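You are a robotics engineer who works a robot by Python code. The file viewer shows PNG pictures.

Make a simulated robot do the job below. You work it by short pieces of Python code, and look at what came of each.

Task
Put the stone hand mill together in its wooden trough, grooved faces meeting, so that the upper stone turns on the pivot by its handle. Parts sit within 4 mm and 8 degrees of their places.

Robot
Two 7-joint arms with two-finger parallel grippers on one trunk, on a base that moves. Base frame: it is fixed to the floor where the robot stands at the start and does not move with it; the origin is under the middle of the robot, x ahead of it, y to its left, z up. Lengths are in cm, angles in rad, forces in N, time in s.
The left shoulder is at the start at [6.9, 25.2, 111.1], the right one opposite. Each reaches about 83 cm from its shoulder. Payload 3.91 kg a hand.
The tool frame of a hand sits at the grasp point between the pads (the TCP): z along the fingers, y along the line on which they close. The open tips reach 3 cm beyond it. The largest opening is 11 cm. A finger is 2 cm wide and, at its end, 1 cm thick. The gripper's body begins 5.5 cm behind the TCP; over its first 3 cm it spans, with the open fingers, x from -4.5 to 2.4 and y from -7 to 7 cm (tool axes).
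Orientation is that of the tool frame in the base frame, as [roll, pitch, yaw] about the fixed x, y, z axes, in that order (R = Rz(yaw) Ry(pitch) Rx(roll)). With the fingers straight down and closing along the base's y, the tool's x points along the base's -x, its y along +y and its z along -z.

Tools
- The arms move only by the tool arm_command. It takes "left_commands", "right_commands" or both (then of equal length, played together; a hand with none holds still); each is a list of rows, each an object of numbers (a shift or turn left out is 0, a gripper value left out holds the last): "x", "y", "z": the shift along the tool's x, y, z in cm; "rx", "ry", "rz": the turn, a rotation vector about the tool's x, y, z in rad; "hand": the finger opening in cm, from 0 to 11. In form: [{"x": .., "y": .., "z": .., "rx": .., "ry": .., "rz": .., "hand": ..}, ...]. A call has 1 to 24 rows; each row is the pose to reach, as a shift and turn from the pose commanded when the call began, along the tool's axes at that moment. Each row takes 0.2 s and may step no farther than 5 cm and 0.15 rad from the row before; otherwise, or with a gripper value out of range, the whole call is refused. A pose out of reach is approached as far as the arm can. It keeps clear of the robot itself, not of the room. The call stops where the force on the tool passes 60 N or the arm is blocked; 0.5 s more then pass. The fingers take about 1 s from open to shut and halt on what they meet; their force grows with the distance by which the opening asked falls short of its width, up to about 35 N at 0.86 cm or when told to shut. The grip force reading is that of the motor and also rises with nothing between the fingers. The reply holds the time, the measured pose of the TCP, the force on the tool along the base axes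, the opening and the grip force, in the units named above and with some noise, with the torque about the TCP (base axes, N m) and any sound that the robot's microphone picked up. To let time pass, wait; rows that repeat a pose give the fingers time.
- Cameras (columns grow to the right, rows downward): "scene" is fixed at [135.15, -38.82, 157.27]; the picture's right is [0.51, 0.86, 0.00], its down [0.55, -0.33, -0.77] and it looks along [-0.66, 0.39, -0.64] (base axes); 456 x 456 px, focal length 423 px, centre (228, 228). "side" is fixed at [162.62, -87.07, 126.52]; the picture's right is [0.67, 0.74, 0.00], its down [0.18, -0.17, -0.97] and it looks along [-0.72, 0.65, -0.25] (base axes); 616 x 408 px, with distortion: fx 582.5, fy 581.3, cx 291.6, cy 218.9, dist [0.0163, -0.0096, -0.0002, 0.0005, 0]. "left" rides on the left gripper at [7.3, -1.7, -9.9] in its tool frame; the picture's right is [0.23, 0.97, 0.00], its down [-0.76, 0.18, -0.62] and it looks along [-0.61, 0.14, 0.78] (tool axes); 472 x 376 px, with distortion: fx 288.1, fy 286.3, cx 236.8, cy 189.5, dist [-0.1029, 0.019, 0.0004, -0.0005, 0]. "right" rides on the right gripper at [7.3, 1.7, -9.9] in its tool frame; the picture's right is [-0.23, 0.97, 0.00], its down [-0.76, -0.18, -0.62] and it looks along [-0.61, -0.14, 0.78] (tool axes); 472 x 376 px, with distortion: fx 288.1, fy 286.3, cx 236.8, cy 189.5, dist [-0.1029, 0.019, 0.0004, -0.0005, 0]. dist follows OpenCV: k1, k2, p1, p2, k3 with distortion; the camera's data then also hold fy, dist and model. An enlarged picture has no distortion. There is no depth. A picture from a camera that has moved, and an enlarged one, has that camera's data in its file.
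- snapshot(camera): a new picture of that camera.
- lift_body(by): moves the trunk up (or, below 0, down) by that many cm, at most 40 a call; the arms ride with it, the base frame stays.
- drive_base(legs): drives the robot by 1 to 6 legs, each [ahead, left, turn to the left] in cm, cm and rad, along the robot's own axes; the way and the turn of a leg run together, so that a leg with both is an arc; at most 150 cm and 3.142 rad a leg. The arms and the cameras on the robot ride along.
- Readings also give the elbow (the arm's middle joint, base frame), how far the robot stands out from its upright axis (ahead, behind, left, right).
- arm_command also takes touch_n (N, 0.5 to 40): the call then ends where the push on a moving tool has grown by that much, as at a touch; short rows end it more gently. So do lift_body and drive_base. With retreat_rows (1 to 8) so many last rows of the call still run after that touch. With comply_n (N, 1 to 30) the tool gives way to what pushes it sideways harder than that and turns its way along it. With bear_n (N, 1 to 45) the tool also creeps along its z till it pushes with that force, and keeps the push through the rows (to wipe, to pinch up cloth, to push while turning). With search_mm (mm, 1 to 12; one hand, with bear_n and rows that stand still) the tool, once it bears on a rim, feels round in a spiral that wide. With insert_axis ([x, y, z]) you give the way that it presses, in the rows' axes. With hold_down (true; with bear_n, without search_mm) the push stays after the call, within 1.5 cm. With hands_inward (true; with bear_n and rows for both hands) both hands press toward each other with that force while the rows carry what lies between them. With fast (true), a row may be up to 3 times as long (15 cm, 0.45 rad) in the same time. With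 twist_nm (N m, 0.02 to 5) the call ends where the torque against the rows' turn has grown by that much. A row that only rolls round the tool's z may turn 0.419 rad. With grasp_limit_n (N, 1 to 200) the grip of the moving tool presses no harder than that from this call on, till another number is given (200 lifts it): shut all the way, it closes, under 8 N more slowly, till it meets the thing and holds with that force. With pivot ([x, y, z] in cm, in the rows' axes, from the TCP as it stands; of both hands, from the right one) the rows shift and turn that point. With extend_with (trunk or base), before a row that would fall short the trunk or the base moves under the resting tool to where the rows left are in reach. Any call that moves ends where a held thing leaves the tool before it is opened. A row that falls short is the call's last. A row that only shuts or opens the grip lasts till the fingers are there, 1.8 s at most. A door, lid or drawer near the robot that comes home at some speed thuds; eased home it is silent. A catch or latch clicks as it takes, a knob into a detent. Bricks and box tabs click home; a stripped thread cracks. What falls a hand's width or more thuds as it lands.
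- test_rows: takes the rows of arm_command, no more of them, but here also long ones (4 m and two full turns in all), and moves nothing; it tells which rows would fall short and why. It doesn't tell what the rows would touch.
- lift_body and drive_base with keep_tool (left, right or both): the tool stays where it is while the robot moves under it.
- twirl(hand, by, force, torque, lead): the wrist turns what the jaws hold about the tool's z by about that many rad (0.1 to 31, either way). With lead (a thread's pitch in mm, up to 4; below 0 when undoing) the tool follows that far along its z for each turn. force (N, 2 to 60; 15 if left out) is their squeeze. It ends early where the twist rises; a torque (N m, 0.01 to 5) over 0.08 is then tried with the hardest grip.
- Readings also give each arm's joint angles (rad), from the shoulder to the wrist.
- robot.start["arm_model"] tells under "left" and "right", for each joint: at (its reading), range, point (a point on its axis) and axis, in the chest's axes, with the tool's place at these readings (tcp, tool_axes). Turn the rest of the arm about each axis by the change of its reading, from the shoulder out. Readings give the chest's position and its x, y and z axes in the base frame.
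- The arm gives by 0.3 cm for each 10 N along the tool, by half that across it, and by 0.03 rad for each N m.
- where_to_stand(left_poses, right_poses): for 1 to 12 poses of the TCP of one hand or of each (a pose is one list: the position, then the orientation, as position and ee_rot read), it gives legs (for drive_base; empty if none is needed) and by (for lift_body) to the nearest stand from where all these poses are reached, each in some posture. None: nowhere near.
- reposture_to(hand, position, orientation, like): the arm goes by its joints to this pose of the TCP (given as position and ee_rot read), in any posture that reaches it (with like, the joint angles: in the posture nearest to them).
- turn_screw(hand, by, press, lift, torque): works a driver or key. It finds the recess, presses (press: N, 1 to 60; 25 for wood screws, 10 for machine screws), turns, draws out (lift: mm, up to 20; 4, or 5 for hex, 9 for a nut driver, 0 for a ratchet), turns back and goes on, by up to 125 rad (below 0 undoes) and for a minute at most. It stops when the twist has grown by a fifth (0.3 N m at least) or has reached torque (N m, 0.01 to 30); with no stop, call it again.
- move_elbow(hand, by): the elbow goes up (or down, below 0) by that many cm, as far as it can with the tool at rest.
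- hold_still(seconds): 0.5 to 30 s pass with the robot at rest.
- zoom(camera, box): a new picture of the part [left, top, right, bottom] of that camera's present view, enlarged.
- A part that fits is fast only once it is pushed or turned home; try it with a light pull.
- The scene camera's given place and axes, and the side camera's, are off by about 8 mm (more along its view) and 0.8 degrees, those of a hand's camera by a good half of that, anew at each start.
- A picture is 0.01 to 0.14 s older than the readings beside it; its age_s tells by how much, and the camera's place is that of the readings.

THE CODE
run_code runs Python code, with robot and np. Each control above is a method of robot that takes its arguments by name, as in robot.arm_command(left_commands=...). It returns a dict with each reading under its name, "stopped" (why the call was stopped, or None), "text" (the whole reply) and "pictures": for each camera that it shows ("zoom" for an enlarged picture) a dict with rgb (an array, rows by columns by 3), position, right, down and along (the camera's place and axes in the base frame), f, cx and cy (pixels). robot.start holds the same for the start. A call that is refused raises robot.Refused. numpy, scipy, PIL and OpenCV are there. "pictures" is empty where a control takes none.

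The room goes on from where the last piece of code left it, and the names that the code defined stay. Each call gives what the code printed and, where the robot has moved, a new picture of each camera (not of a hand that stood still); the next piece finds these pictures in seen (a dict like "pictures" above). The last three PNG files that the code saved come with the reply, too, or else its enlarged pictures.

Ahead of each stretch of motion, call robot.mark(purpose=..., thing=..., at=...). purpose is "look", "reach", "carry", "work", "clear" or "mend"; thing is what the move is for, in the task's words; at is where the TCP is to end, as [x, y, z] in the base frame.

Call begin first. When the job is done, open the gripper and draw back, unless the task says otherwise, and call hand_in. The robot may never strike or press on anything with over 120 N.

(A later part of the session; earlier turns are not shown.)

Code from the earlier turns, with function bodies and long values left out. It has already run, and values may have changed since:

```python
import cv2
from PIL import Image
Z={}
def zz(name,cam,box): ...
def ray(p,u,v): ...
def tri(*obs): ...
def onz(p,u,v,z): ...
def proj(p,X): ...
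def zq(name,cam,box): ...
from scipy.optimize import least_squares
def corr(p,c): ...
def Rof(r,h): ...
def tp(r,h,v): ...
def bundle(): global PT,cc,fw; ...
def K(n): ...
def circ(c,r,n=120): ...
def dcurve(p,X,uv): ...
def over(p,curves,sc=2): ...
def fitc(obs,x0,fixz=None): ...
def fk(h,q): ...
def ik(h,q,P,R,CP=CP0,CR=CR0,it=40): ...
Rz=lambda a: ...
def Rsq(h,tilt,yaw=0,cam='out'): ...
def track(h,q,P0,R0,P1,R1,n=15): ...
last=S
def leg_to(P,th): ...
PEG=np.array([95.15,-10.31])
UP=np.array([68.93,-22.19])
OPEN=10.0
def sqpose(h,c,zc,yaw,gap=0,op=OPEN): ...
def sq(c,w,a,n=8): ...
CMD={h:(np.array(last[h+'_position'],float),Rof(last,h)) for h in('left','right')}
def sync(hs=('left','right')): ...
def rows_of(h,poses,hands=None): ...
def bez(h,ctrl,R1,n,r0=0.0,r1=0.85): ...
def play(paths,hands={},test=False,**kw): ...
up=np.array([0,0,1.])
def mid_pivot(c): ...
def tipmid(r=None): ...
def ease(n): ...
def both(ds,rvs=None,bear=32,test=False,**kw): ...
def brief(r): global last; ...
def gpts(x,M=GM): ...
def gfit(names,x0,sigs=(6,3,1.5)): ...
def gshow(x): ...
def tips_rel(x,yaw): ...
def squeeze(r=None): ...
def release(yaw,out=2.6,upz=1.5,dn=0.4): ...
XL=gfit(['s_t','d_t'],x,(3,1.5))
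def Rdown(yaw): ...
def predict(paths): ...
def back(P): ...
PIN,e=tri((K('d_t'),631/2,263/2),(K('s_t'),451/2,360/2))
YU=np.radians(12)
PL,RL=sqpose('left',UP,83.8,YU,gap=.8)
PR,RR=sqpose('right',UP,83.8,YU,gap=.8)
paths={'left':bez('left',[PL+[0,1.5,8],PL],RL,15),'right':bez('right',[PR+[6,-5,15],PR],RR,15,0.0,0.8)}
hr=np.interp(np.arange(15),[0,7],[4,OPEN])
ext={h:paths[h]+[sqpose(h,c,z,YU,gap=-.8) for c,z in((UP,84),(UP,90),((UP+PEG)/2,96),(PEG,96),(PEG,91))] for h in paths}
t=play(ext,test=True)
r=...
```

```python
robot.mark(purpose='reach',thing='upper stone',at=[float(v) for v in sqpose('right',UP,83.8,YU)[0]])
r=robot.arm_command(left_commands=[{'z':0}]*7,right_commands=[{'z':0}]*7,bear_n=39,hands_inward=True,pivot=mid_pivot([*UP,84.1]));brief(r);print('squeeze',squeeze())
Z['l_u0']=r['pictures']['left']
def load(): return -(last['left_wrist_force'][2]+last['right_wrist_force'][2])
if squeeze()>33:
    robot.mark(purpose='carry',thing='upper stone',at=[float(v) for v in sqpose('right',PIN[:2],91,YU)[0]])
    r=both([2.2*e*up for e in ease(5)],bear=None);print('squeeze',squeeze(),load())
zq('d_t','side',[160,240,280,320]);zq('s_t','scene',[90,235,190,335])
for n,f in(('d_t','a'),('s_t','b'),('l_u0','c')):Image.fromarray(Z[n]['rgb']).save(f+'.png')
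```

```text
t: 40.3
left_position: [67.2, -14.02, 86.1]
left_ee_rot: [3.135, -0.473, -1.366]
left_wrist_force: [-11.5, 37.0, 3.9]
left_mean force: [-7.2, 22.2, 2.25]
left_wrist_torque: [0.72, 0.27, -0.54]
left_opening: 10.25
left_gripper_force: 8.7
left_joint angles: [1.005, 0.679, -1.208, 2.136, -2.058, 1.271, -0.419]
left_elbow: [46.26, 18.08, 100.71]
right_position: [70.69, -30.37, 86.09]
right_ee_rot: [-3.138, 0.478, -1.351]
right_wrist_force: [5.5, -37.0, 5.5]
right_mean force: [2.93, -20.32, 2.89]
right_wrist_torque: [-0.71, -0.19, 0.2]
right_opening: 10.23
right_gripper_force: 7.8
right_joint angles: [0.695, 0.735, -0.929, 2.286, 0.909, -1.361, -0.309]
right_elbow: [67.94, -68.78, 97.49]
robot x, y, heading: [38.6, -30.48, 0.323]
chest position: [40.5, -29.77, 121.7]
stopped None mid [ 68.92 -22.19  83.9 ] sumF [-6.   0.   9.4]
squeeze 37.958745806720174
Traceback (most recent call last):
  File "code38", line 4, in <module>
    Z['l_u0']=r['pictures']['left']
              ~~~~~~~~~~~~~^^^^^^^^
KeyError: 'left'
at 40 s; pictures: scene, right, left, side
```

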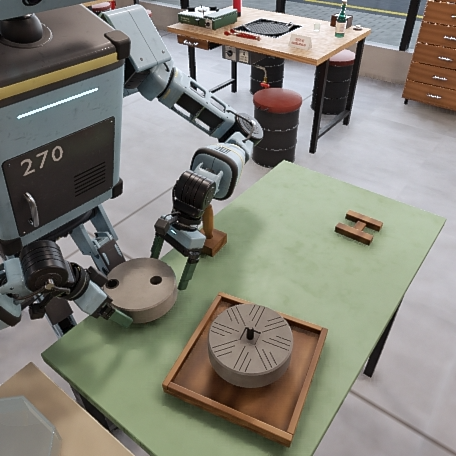

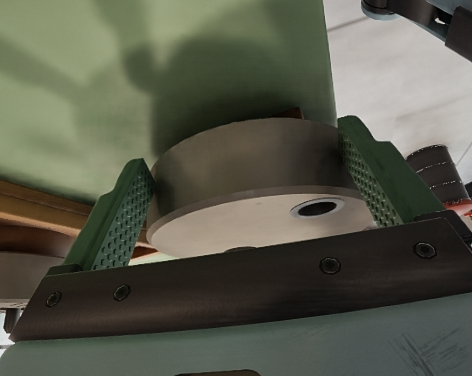

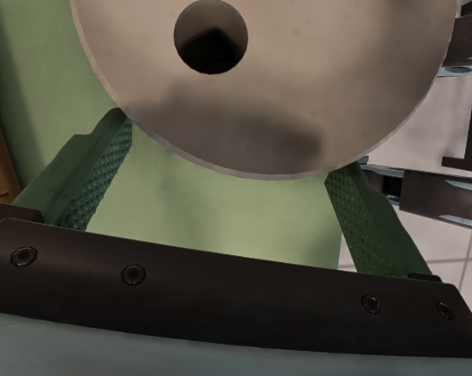

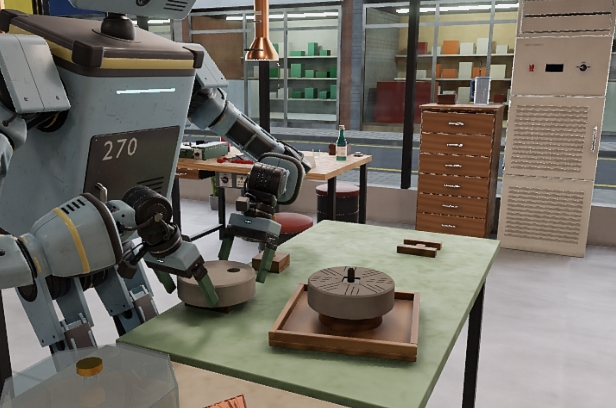

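```python
Z['l_u0']=seen['left']
def load(): return -(last['left_wrist_force'][2]+last['right_wrist_force'][2])
robot.mark(purpose='carry',thing='upper stone',at=[float(v) for v in sqpose('right',PIN[:2],91,YU)[0]])
r=both([2.0*e*up for e in ease(5)],bear=None);print('squeeze',squeeze(),load())
zq('d_t','side',[160,240,280,320]);zq('s_t','scene',[90,235,190,335])
for n,f in(('d_t','a'),('s_t','b')):Image.fromarray(Z[n]['rgb']).save(f+'.png')
```

```text
t: 41.6
left_position: [67.34, -14.04, 87.49]
left_ee_rot: [3.137, -0.463, -1.356]
left_wrist_force: [-7.3, 33.0, -10.9]
left_wrist_torque: [0.96, 0.16, -0.26]
left_opening: 10.35
left_gripper_force: 11.9
left_joint angles: [1.028, 0.674, -1.196, 2.168, -2.051, 1.307, -0.377]
left_elbow: [46.69, 18.54, 101.11]
right_position: [70.97, -30.34, 87.49]
right_ee_rot: [3.14, 0.463, -1.359]
right_wrist_force: [8.3, -33.7, -11.2]
right_wrist_torque: [-0.96, -0.19, 0.18]
right_opening: 10.34
right_gripper_force: 11.6
right_joint angles: [0.726, 0.724, -0.922, 2.311, 0.929, -1.415, -0.272]
right_elbow: [68.47, -68.68, 97.61]
robot x, y, heading: [38.6, -30.47, 0.323]
chest position: [40.66, -29.8, 121.8]
stopped None mid [ 69.15 -22.19  85.27] sumF [  1.   -0.7 -22.1]
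squeeze 34.24806509140933 22.1
at 42 s; pictures: scene, right, left, side, a.png, b.png
```

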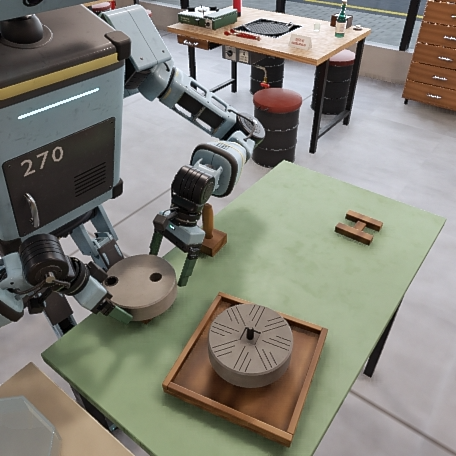

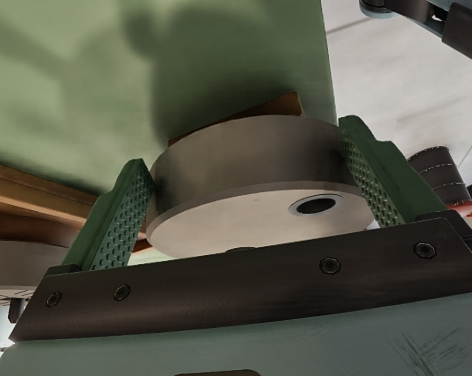

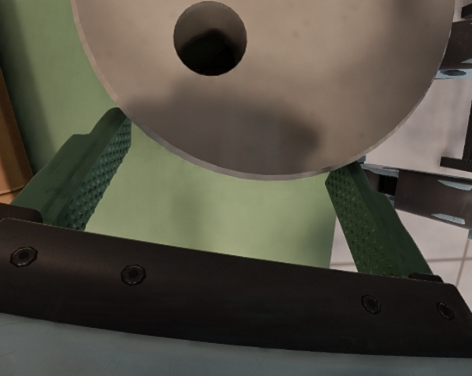

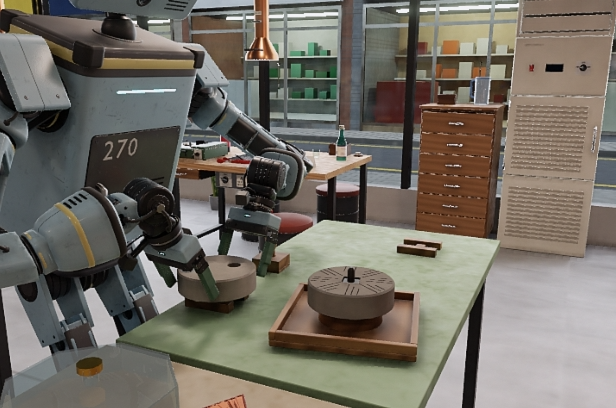

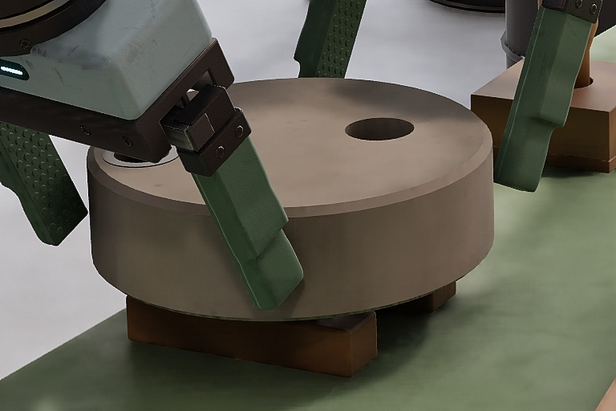

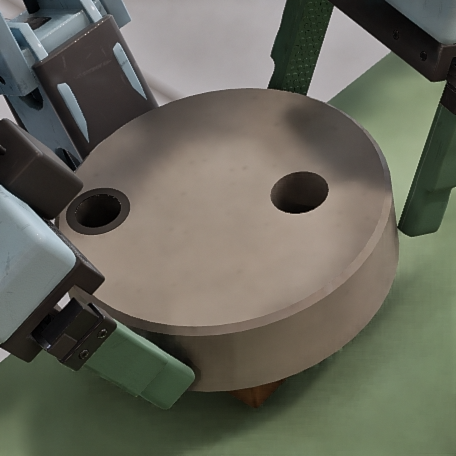

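```python
def shift2(ds,yaw,bias=0,test=False,**kw):
    a={};n=len(ds)
    for h,s in(('left',1),('right',-1)):
        o=Rz(yaw)@np.array([0,s,0.]);R0=CMD[h][1]
        a[h+'_commands']=[dict(zip('xyz',[float(v) for v in R0.T@(d-o*bias*min(1,(i+1)/3))])) for i,d in enumerate(ds)]
    if test:
        t=robot.test_rows(**a)['text'];print(t);return 'every row' in t
    r=robot.arm_command(**a,**kw);brief(r);print('squeeze',squeeze(),load());return r
D=np.r_[PIN[:2],94.9]-tipmid();Cp=np.r_[0.12*D[:2],12.5]
t=np.linspace(0,1,200);Bz=np.outer(2*t*(1-t),Cp)+np.outer(t*t,D);s=np.r_[0,np.cumsum(np.linalg.norm(np.diff(Bz,axis=0),axis=1))]
ds=[np.array([np.interp(e*s[-1],s,Bz[:,j]) for j in range(3)]) for e in ease(20)]
print([(round(np.linalg.norm((D-d)[:2]),1),round(83.05+d[2],1)) for d in ds])
if shift2(ds,YU,.12,test=True): r=shift2(ds,YU,.12)
zq('d_t','side',[285,222,425,315]);zq('s_t','scene',[195,258,315,378])
for n,f in(('d_t','a'),('s_t','b')):Image.fromarray(cv2.resize(Z[n]['rgb'],None,fx=2,fy=2,interpolation=cv2.INTER_CUBIC)).save(f+'.png')
```

```text
[(np.float64(28.3), np.float64(83.7)), (np.float64(28.0), np.float64(84.7)), (np.float64(27.4), np.float64(85.8)), (np.float64(26.6), np.float64(87.1)), (np.float64(25.5), np.float64(88.3)), (np.float64(24.1), np.float64(89.5)), (np.float64(22.4), np.float64(90.6)), (np.float64(20.5), np.float64(91.4)), (np.float64(18.5), np.float64(92.1)), (np.float64(16.3), np.float64(92.6)), (np.float64(14.2), np.float64(92.9)), (np.float64(12.1), np.float64(93.1)), (np.float64(10.0), np.float64(93.2)), (np.float64(8.0), np.float64(93.2)), (np.float64(6.2), np.float64(93.2)), (np.float64(4.5), np.float64(93.1)), (np.float64(3.0), np.float64(93.0)), (np.float64(1.7), np.float64(92.9)), (np.float64(0.7), np.float64(92.8)), (np.float64(0.0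), np.float64(92.7))]
every row is in reach
t: 46.0
left_position: [93.29, -2.15, 97.04]
left_ee_rot: [3.133, -0.476, -1.341]
left_wrist_force: [-3.9, 27.6, -11.3]
left_wrist_torque: [0.82, 0.2, -0.03]
left_opening: 10.36
left_gripper_force: 12.7
left_joint angles: [1.506, 0.318, -1.035, 1.047, -1.67, 1.496, -1.054]
left_elbow: [61.2, 12.02, 110.75]
right_position: [96.87, -18.48, 97.03]
right_ee_rot: [3.134, 0.471, -1.363]
right_wrist_force: [4.3, -27.7, -5.0]
right_wrist_torque: [-0.79, -0.21, 0.29]
right_opening: 10.34
right_gripper_force: 11.3
right_joint angles: [1.358, 0.281, -0.841, 1.25, 1.218, -1.536, -0.745]
right_elbow: [80.35, -50.42, 106.38]
robot x, y, heading: [38.6, -30.47, 0.323]
chest position: [40.85, -29.76, 121.85]
stopped None mid [ 95.08 -10.32  94.83] sumF [  0.4  -0.1 -16.3]
squeeze 27.884681616902366 16.3
at 46 s; pictures: scene, right, left, side, a.png, b.png
```

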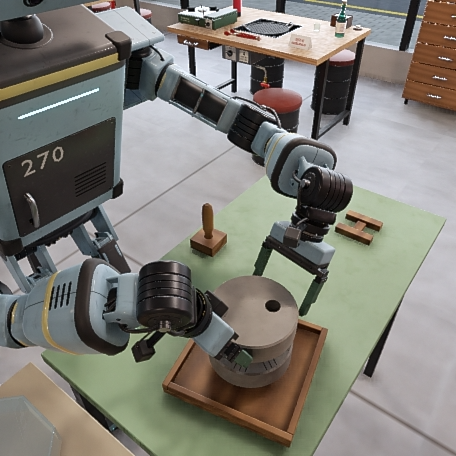

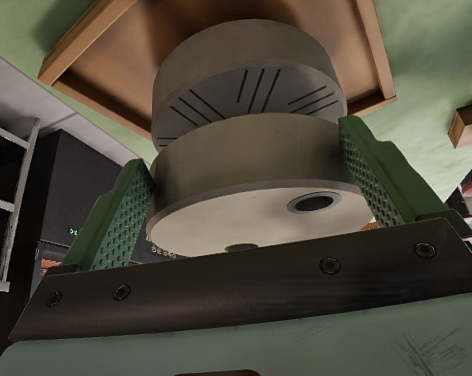

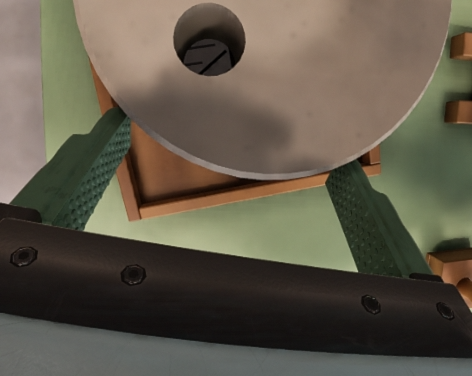

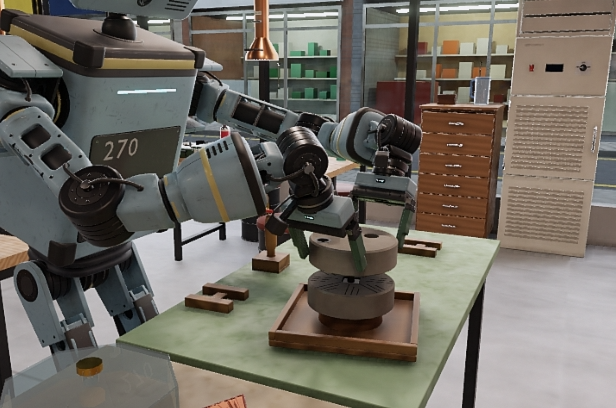

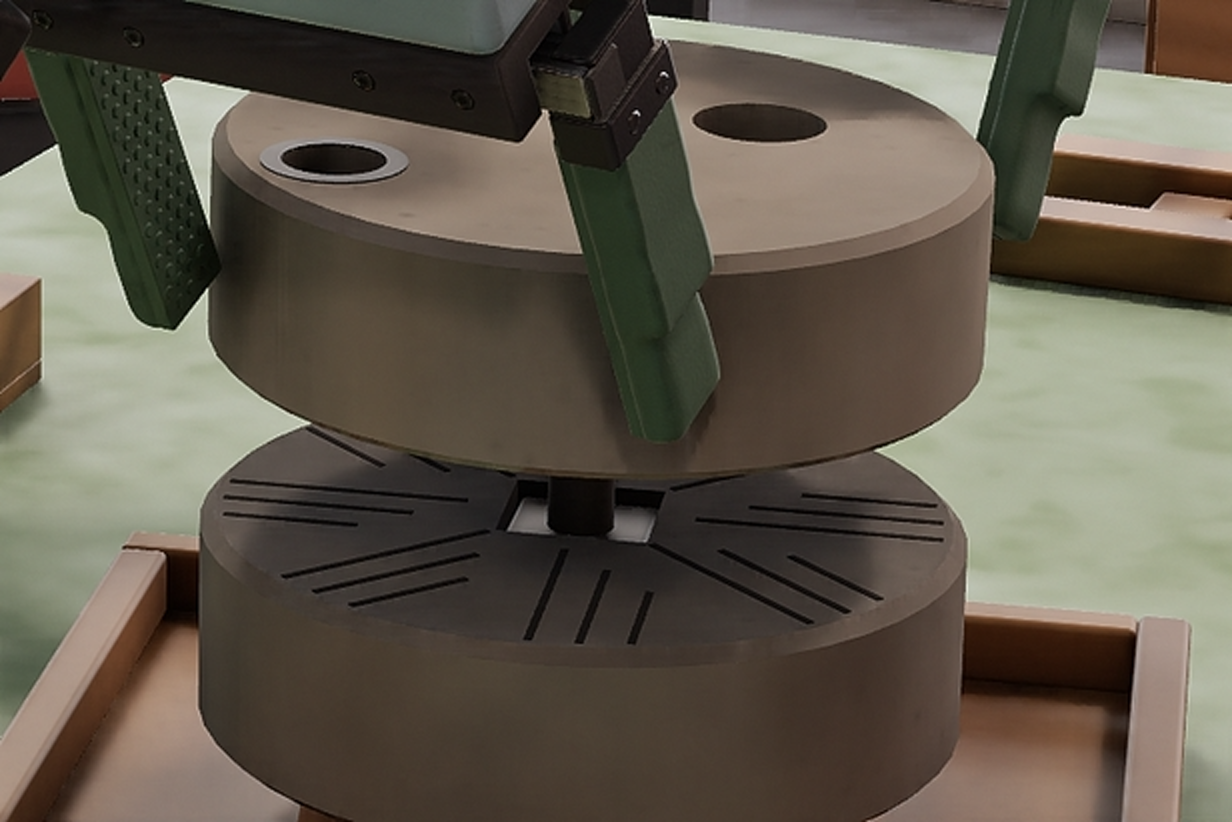

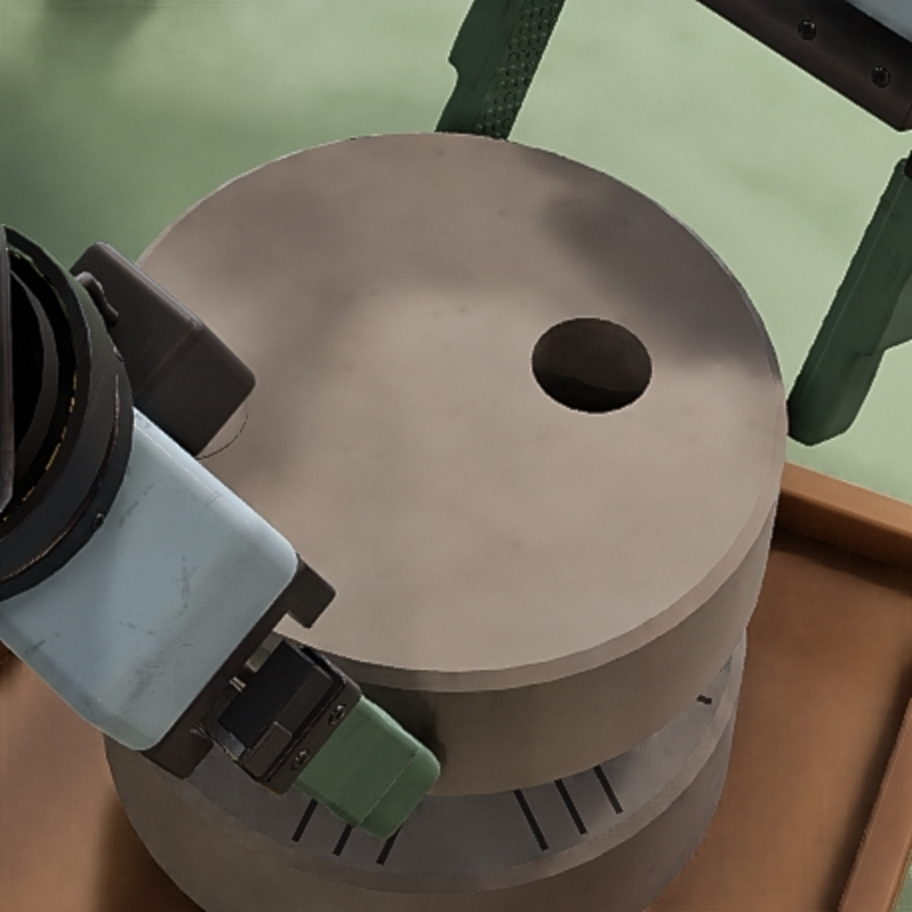

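```python
def ufit(obs,x0):
    f=lambda x:np.concatenate([dcurve(K(n),gpts(np.r_[x,0],circ([0,0,z],rr)),np.array(uv)/2) for n,rr,z,uv in obs])
    o=least_squares(f,x0,loss='soft_l1');print('res',o.fun);return np.r_[o.x,0]
xu=ufit([('s_t',7.7,0,[(420,133),(450,672),(320,652),(700,584),(775,420),(200,203),(650,207),(600,645)]),
('d_t',7.7,0,[(226,135),(982,165),(560,251),(800,246),(350,220),(700,43),(900,88)]),
('d_t',8,-.3,[(560,272),(800,268),(212,150),(995,185)]),('s_t',8,-.3,[(450,691),(787,420)])],[95.1,-10.3,97,0,0]);gshow(xu)
print(gpts(xu,np.array([[0,0,-4.55]])),tri((K('d_t'),380,61),(K('s_t'),296,182.5)))
cs=[gpts(xu,circ([0,0,z],rr)) for rr,z in((7.7,0),(8,-4.25))]
Image.fromarray(over(K('d_t'),cs+[gpts(XL)])).save('a.png');Image.fromarray(over(K('s_t'),cs)).save('b.png')
```

```text
res [ 0.65 -0.26  0.19  1.27  0.46  0.52 -2.    0.31  0.67  0.17 -0.75 -0.27  1.6   0.04  0.21 -0.21  0.51  0.33  0.09 -0.99  0.53]
top centre [ 95.34 -10.27  97.05] tilt(x,y)deg [0.17 1.13] yaw 0.0
[[ 95.25 -10.26  92.51]] (array([96.76, -6.93, 97.03]), [np.float64(0.022309643490040998), np.float64(0.022309643490071095)])
at 46 s; pictures: a.png, b.png
```

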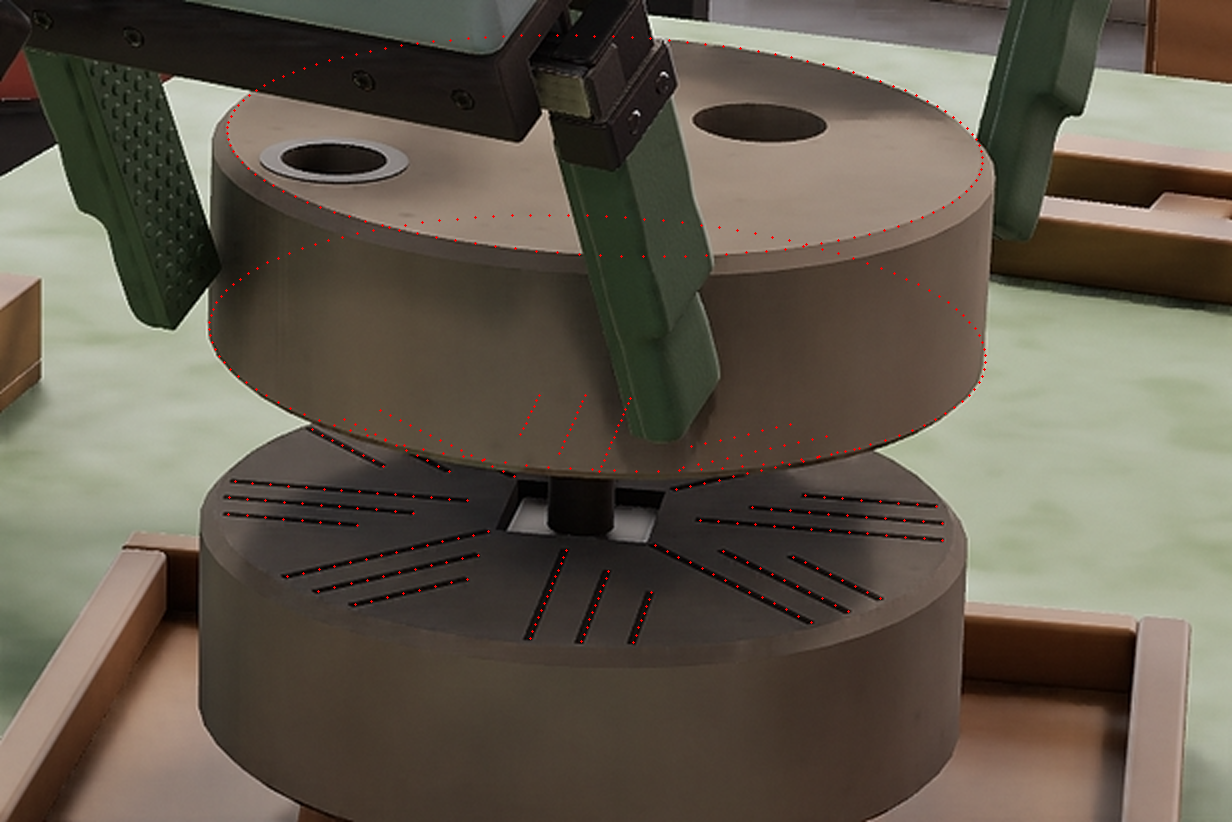

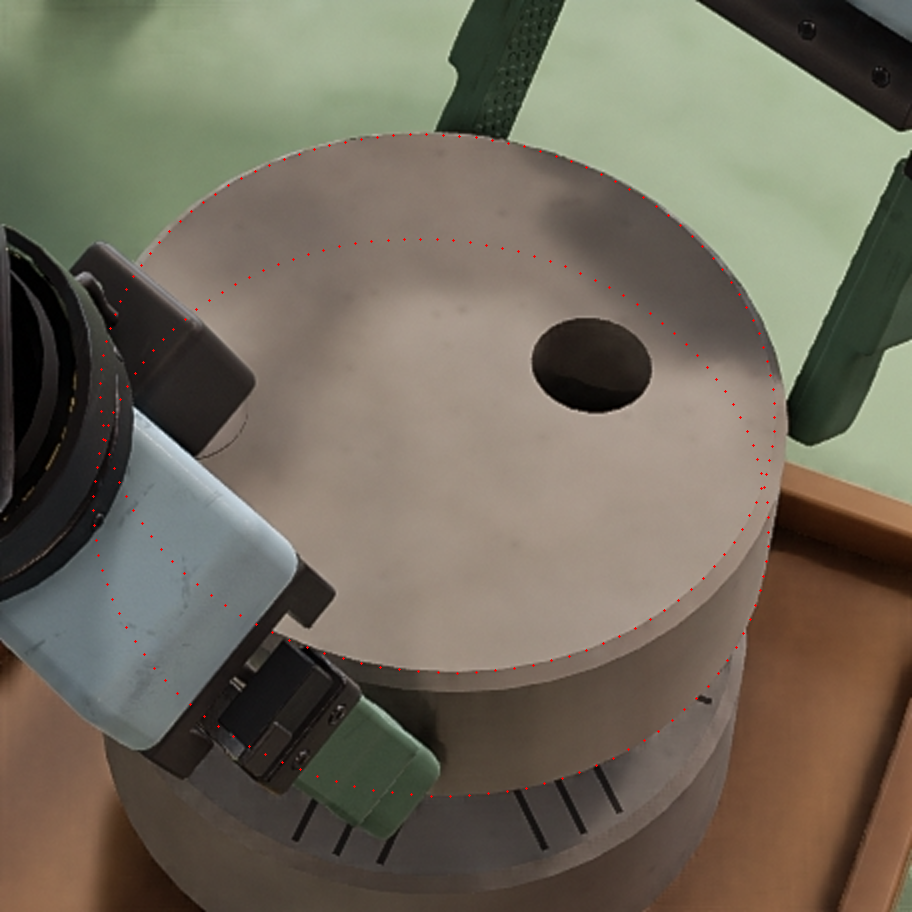

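```python
robot.mark(purpose='carry',thing='upper stone',at=[float(v) for v in np.array(last['right_position'])+[0,-.1,-3.7]])
ds=[np.array([-.06*min(1,i/2),-.13*min(1,i/2),-4.0*i/10]) for i in range(1,11)]
r=shift2(ds,YU,.08,touch_n=12)
zq('d_t','side',[285,235,425,328]);zq('s_t','scene',[195,270,315,390])
xu=np.array([95.16,-10.38,93.5,0,0,0])
cs=[gpts(xu,circ([0,0,z],rr)) for rr,z in((7.7,0),)]
Image.fromarray(over(K('d_t'),cs)).save('a.png');Image.fromarray(over(K('s_t'),cs)).save('b.png')
```

```text
t: 48.3
left_position: [93.12, -2.37, 93.58]
left_ee_rot: [-3.14, -0.473, -1.347]
left_wrist_force: [-6.4, 29.4, -4.6]
left_wrist_torque: [0.82, -0.15, 0.04]
left_opening: 10.36
left_gripper_force: 12.2
left_joint angles: [1.457, 0.305, -1.054, 1.009, -1.691, 1.433, -1.103]
left_elbow: [60.84, 11.23, 109.22]
right_position: [96.77, -18.62, 93.64]
right_ee_rot: [-3.133, 0.479, -1.36]
right_wrist_force: [3.2, -31.5, -0.8]
right_wrist_torque: [-0.67, -0.4, 0.17]
right_opening: 10.37
right_gripper_force: 11.9
right_joint angles: [1.3, 0.281, -0.853, 1.229, 1.187, -1.466, -0.787]
right_elbow: [79.07, -50.79, 105.22]
robot x, y, heading: [38.6, -30.47, 0.323]
chest position: [40.49, -29.79, 121.9]
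stopped None mid [ 94.97 -10.48  91.41] sumF [-3.2 -2.1 -5.4]
squeeze 30.768351400266024 5.3999999999999995
at 48 s; pictures: scene, right, left, side, a.png, b.png
```

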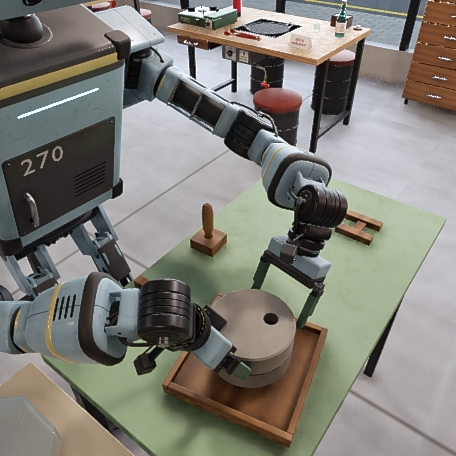

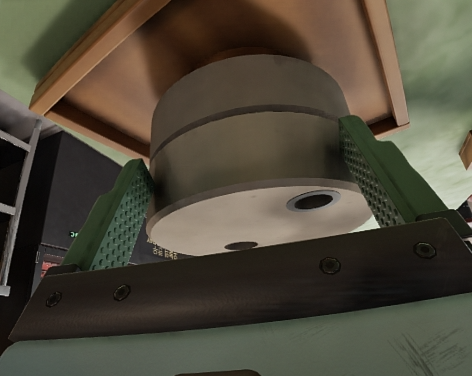

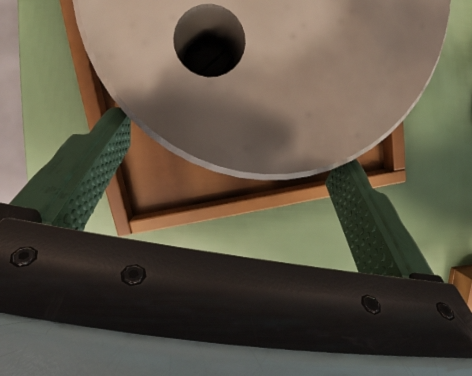

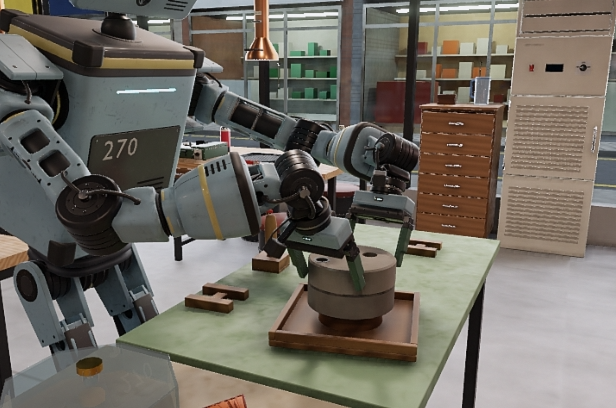

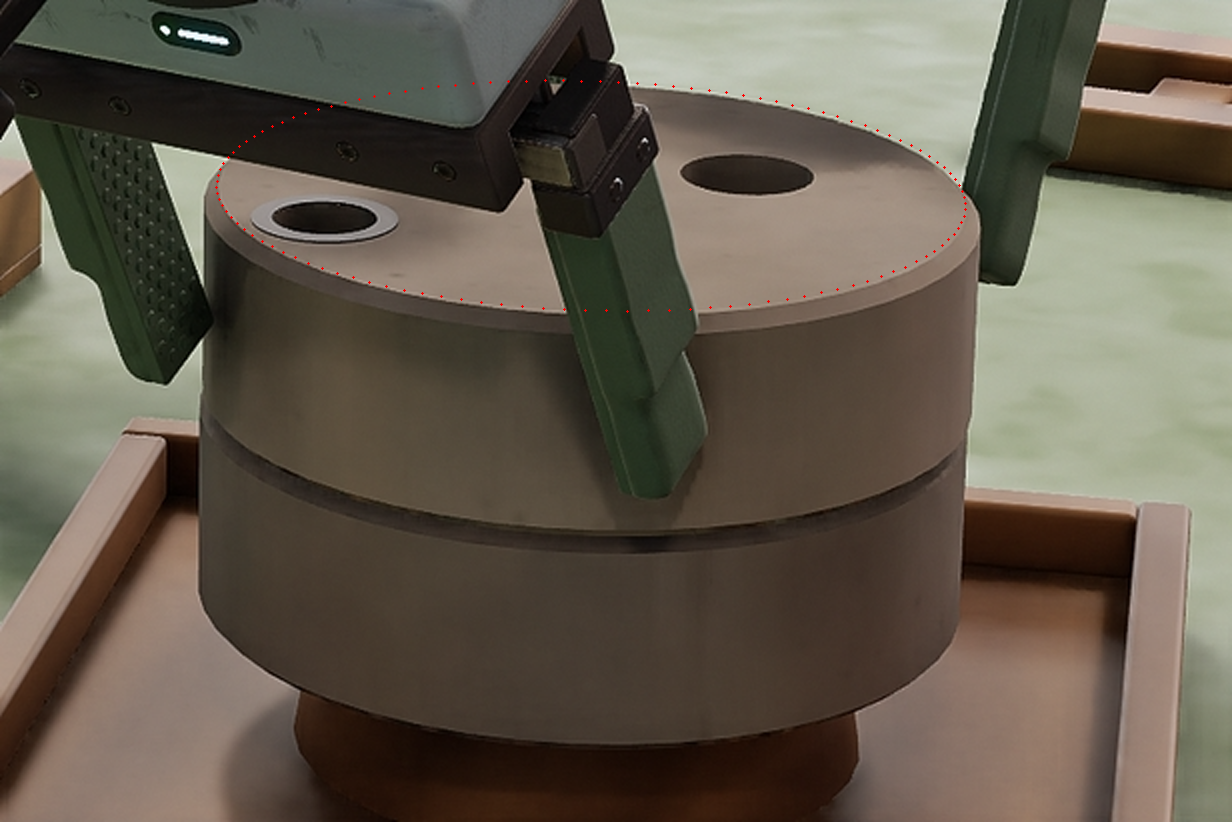

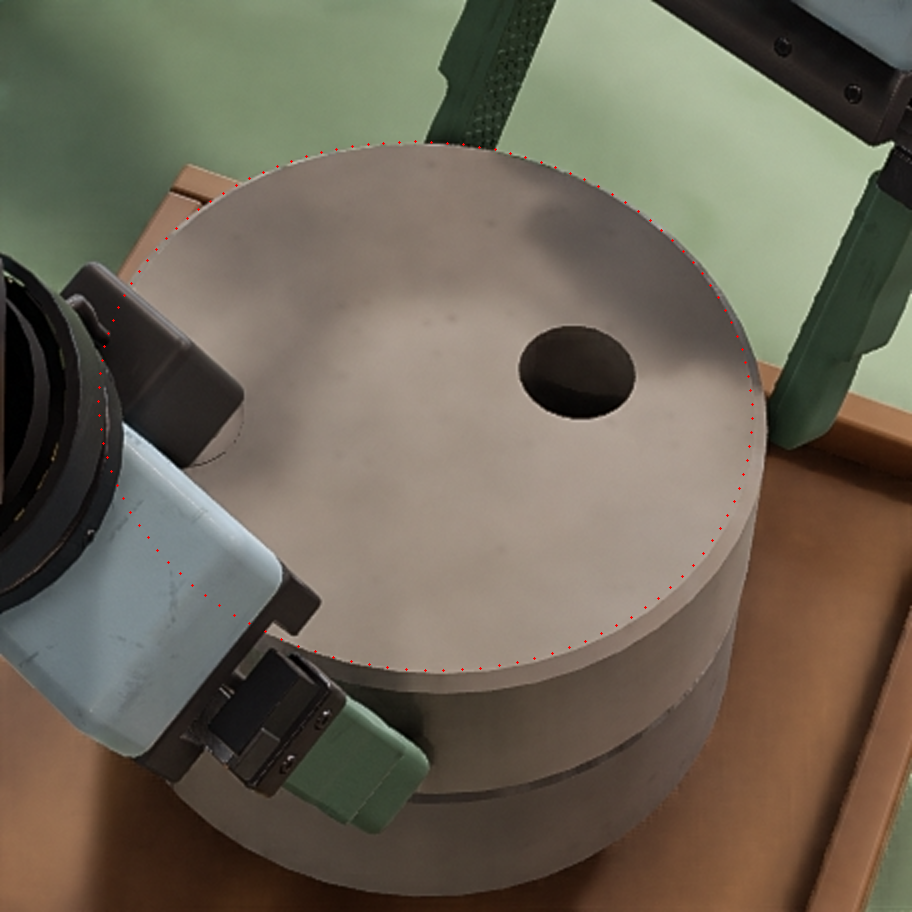

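```python
robot.mark(purpose='clear',thing='upper stone',at=[float(v) for v in np.array(last['right_position'])+Rz(YU)@[0,-2,2]])
a={}
for h,s in(('left',1),('right',-1)):
    o=Rz(YU)@np.array([0,s,0.]);R0=CMD[h][1]
    ds=[.4*o-.1*up,1.2*o-.1*up,2.2*o+.4*up,3*o+1.8*up]
    a[h+'_commands']=[dict(zip('xyz',[float(v) for v in R0.T@d]),hand=11.0) for d in ds]
r=robot.arm_command(**a);brief(r);sync()
HP=np.array([60.03,-0.04]);SK=np.array([92.7,-15.8]);YH=-1.25
paths={'left':bez('left',[CMD['left'][0]+[-2,4,7],np.r_[HP,106],np.r_[HP,98]],Rdown(YH),12,0.1,0.8),
'right':bez('right',[CMD['right'][0]+[0,-7,6],np.array([84,-42,102.])],CMD['right'][1],12)}
hl=np.interp(np.arange(12),[2,9],[11,5.5])
ext=paths['left']+[(np.array(p,float),Rdown(YH)) for p in([*HP,90.5],[*HP,96],[75,-7,105],[*SK,105],[*SK,99.5])]+[(np.array([89.3,-11,100.]),Rdown(YH-1.05))]
predict(paths);play(paths,{'left':hl},test=True);play({'left':ext},test=True)
for p in paths['left']:print(p[0])
```

```text
t: 50.3
left_position: [92.85, -1.06, 95.68]
left_ee_rot: [-3.139, -0.519, -1.363]
left_wrist_force: [-0.6, 0.9, -0.7]
left_wrist_torque: [0.05, -0.02, -0.01]
left_opening: 11.0
left_gripper_force: 0.1
left_joint angles: [1.473, 0.346, -1.023, 1.035, -1.637, 1.466, -1.129]
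left_elbow: [60.54, 12.72, 109.79]
right_position: [97.03, -20.06, 95.44]
right_ee_rot: [-3.134, 0.52, -1.353]
right_wrist_force: [-0.4, -0.3, 0.3]
right_wrist_torque: [-0.02, -0.01, 0.03]
right_opening: 10.95
right_gripper_force: 0.0
right_joint angles: [1.297, 0.326, -0.813, 1.285, 1.236, -1.487, -0.794]
right_elbow: [79.58, -52.22, 105.23]
robot x, y, heading: [38.6, -30.47, 0.323]
chest position: [40.51, -29.81, 121.87]
stopped None mid [ 94.94 -10.56  93.46] sumF [-1.   0.6 -0.4]
left q [ 1.33  0.99 -1.15  2.48 -1.79  1.77 -0.16] err 0.0 elbow [ 43.41  25.39 111.54] wrist [ 60.02  -0.04 117.  ] min forearm-handle 21.7
right q [ 0.89  1.03 -0.45  2.15  1.59 -1.55 -0.62] err 0.0 elbow [ 70.63 -75.67 107.36] wrist [ 85.9  -51.25 118.48] min forearm-handle 52.4
every row is in reach
left hand would fall short: row 17 (row 17: the arm would meet the other arm; short by 0.9 cm and 0.0 rad; another posture of the arm reaches the last pose; with extend_with the robot looks for a place from which the rows are in reach)
[92.18 -0.41 96.91]
[90.44  0.25 98.41]
[87.75  0.7  99.78]
[ 84.38   0.95 100.92]
[ 80.58   1.03 101.8 ]
[ 76.56   0.97 102.38]
[ 72.5    0.83 102.65]
[ 68.61   0.62 102.55]
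[ 65.09   0.38 102.05]
[ 62.22   0.15 101.04]
[60.44 -0.   99.48]
[60.03 -0.04 98.  ]
at 50 s; pictures: scene, right, left, side
```

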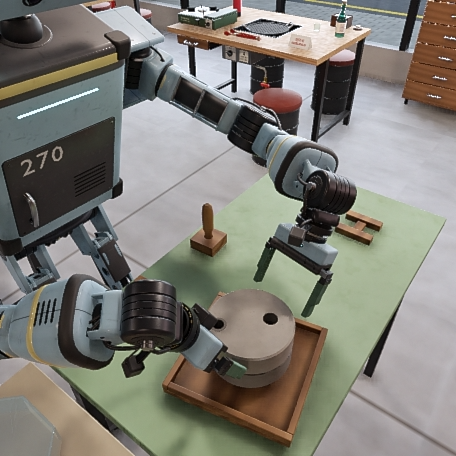

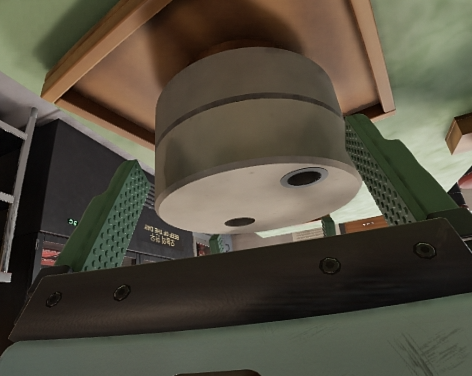

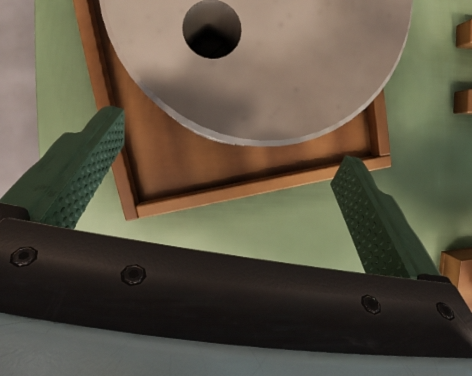

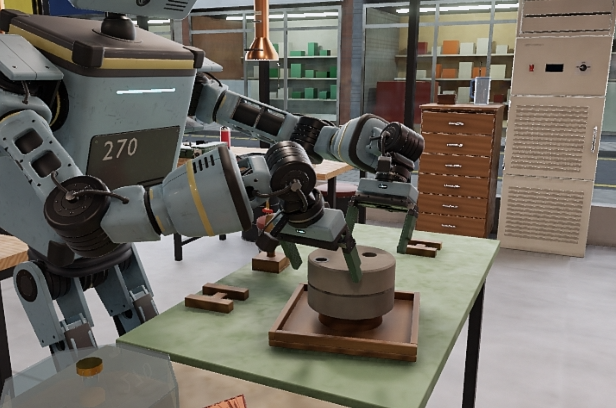

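```python
robot.mark(purpose='reach',thing='handle',at=[*map(float,HP),90.8])
r=play(paths,{'left':hl})
zq('l_t','left',[140,40,340,200]);zq('d_t','side',[285,228,389,297]);zq('s_t','scene',[195,282,271,358]);zq('r_t','right',[100,100,340,290])
Image.fromarray(over(K('l_t'),[circ([*HP,93.27],.55,20),circ([*HP,82.95],1.05,20),[PT[k] for k in PT if k[:2]=='hb']])).save('a.png')
for n,f in(('d_t','b'),('s_t','c')):Image.fromarray(cv2.resize(Z[n]['rgb'],None,fx=2,fy=2,interpolation=cv2.INTER_CUBIC)).save(f+'.png')
```

```text
t: 53.9
left_position: [60.07, -0.35, 97.74]
left_ee_rot: [-3.137, 0.0, -1.246]
left_wrist_force: [0.0, 0.3, 0.2]
left_wrist_torque: [0.0, 0.01, -0.01]
left_opening: 5.52
left_gripper_force: 0.0
left_joint angles: [1.379, 0.991, -1.208, 2.489, -1.792, 1.74, -0.138]
left_elbow: [43.83, 25.75, 112.06]
right_position: [84.03, -42.05, 102.39]
right_ee_rot: [-3.133, 0.52, -1.353]
right_wrist_force: [0.1, 0.0, 0.3]
right_wrist_torque: [0.03, -0.03, -0.01]
right_opening: 10.95
right_gripper_force: 0.0
right_joint angles: [0.897, 1.037, -0.452, 2.154, 1.604, -1.543, -0.611]
right_elbow: [70.68, -75.73, 107.56]
robot x, y, heading: [38.6, -30.47, 0.323]
chest position: [40.7, -29.76, 121.76]
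stopped None mid [ 71.97 -20.52  97.53] sumF [0.1 0.3 0.5]
at 54 s; pictures: scene, right, left, side, a.png, b.png, c.png
```

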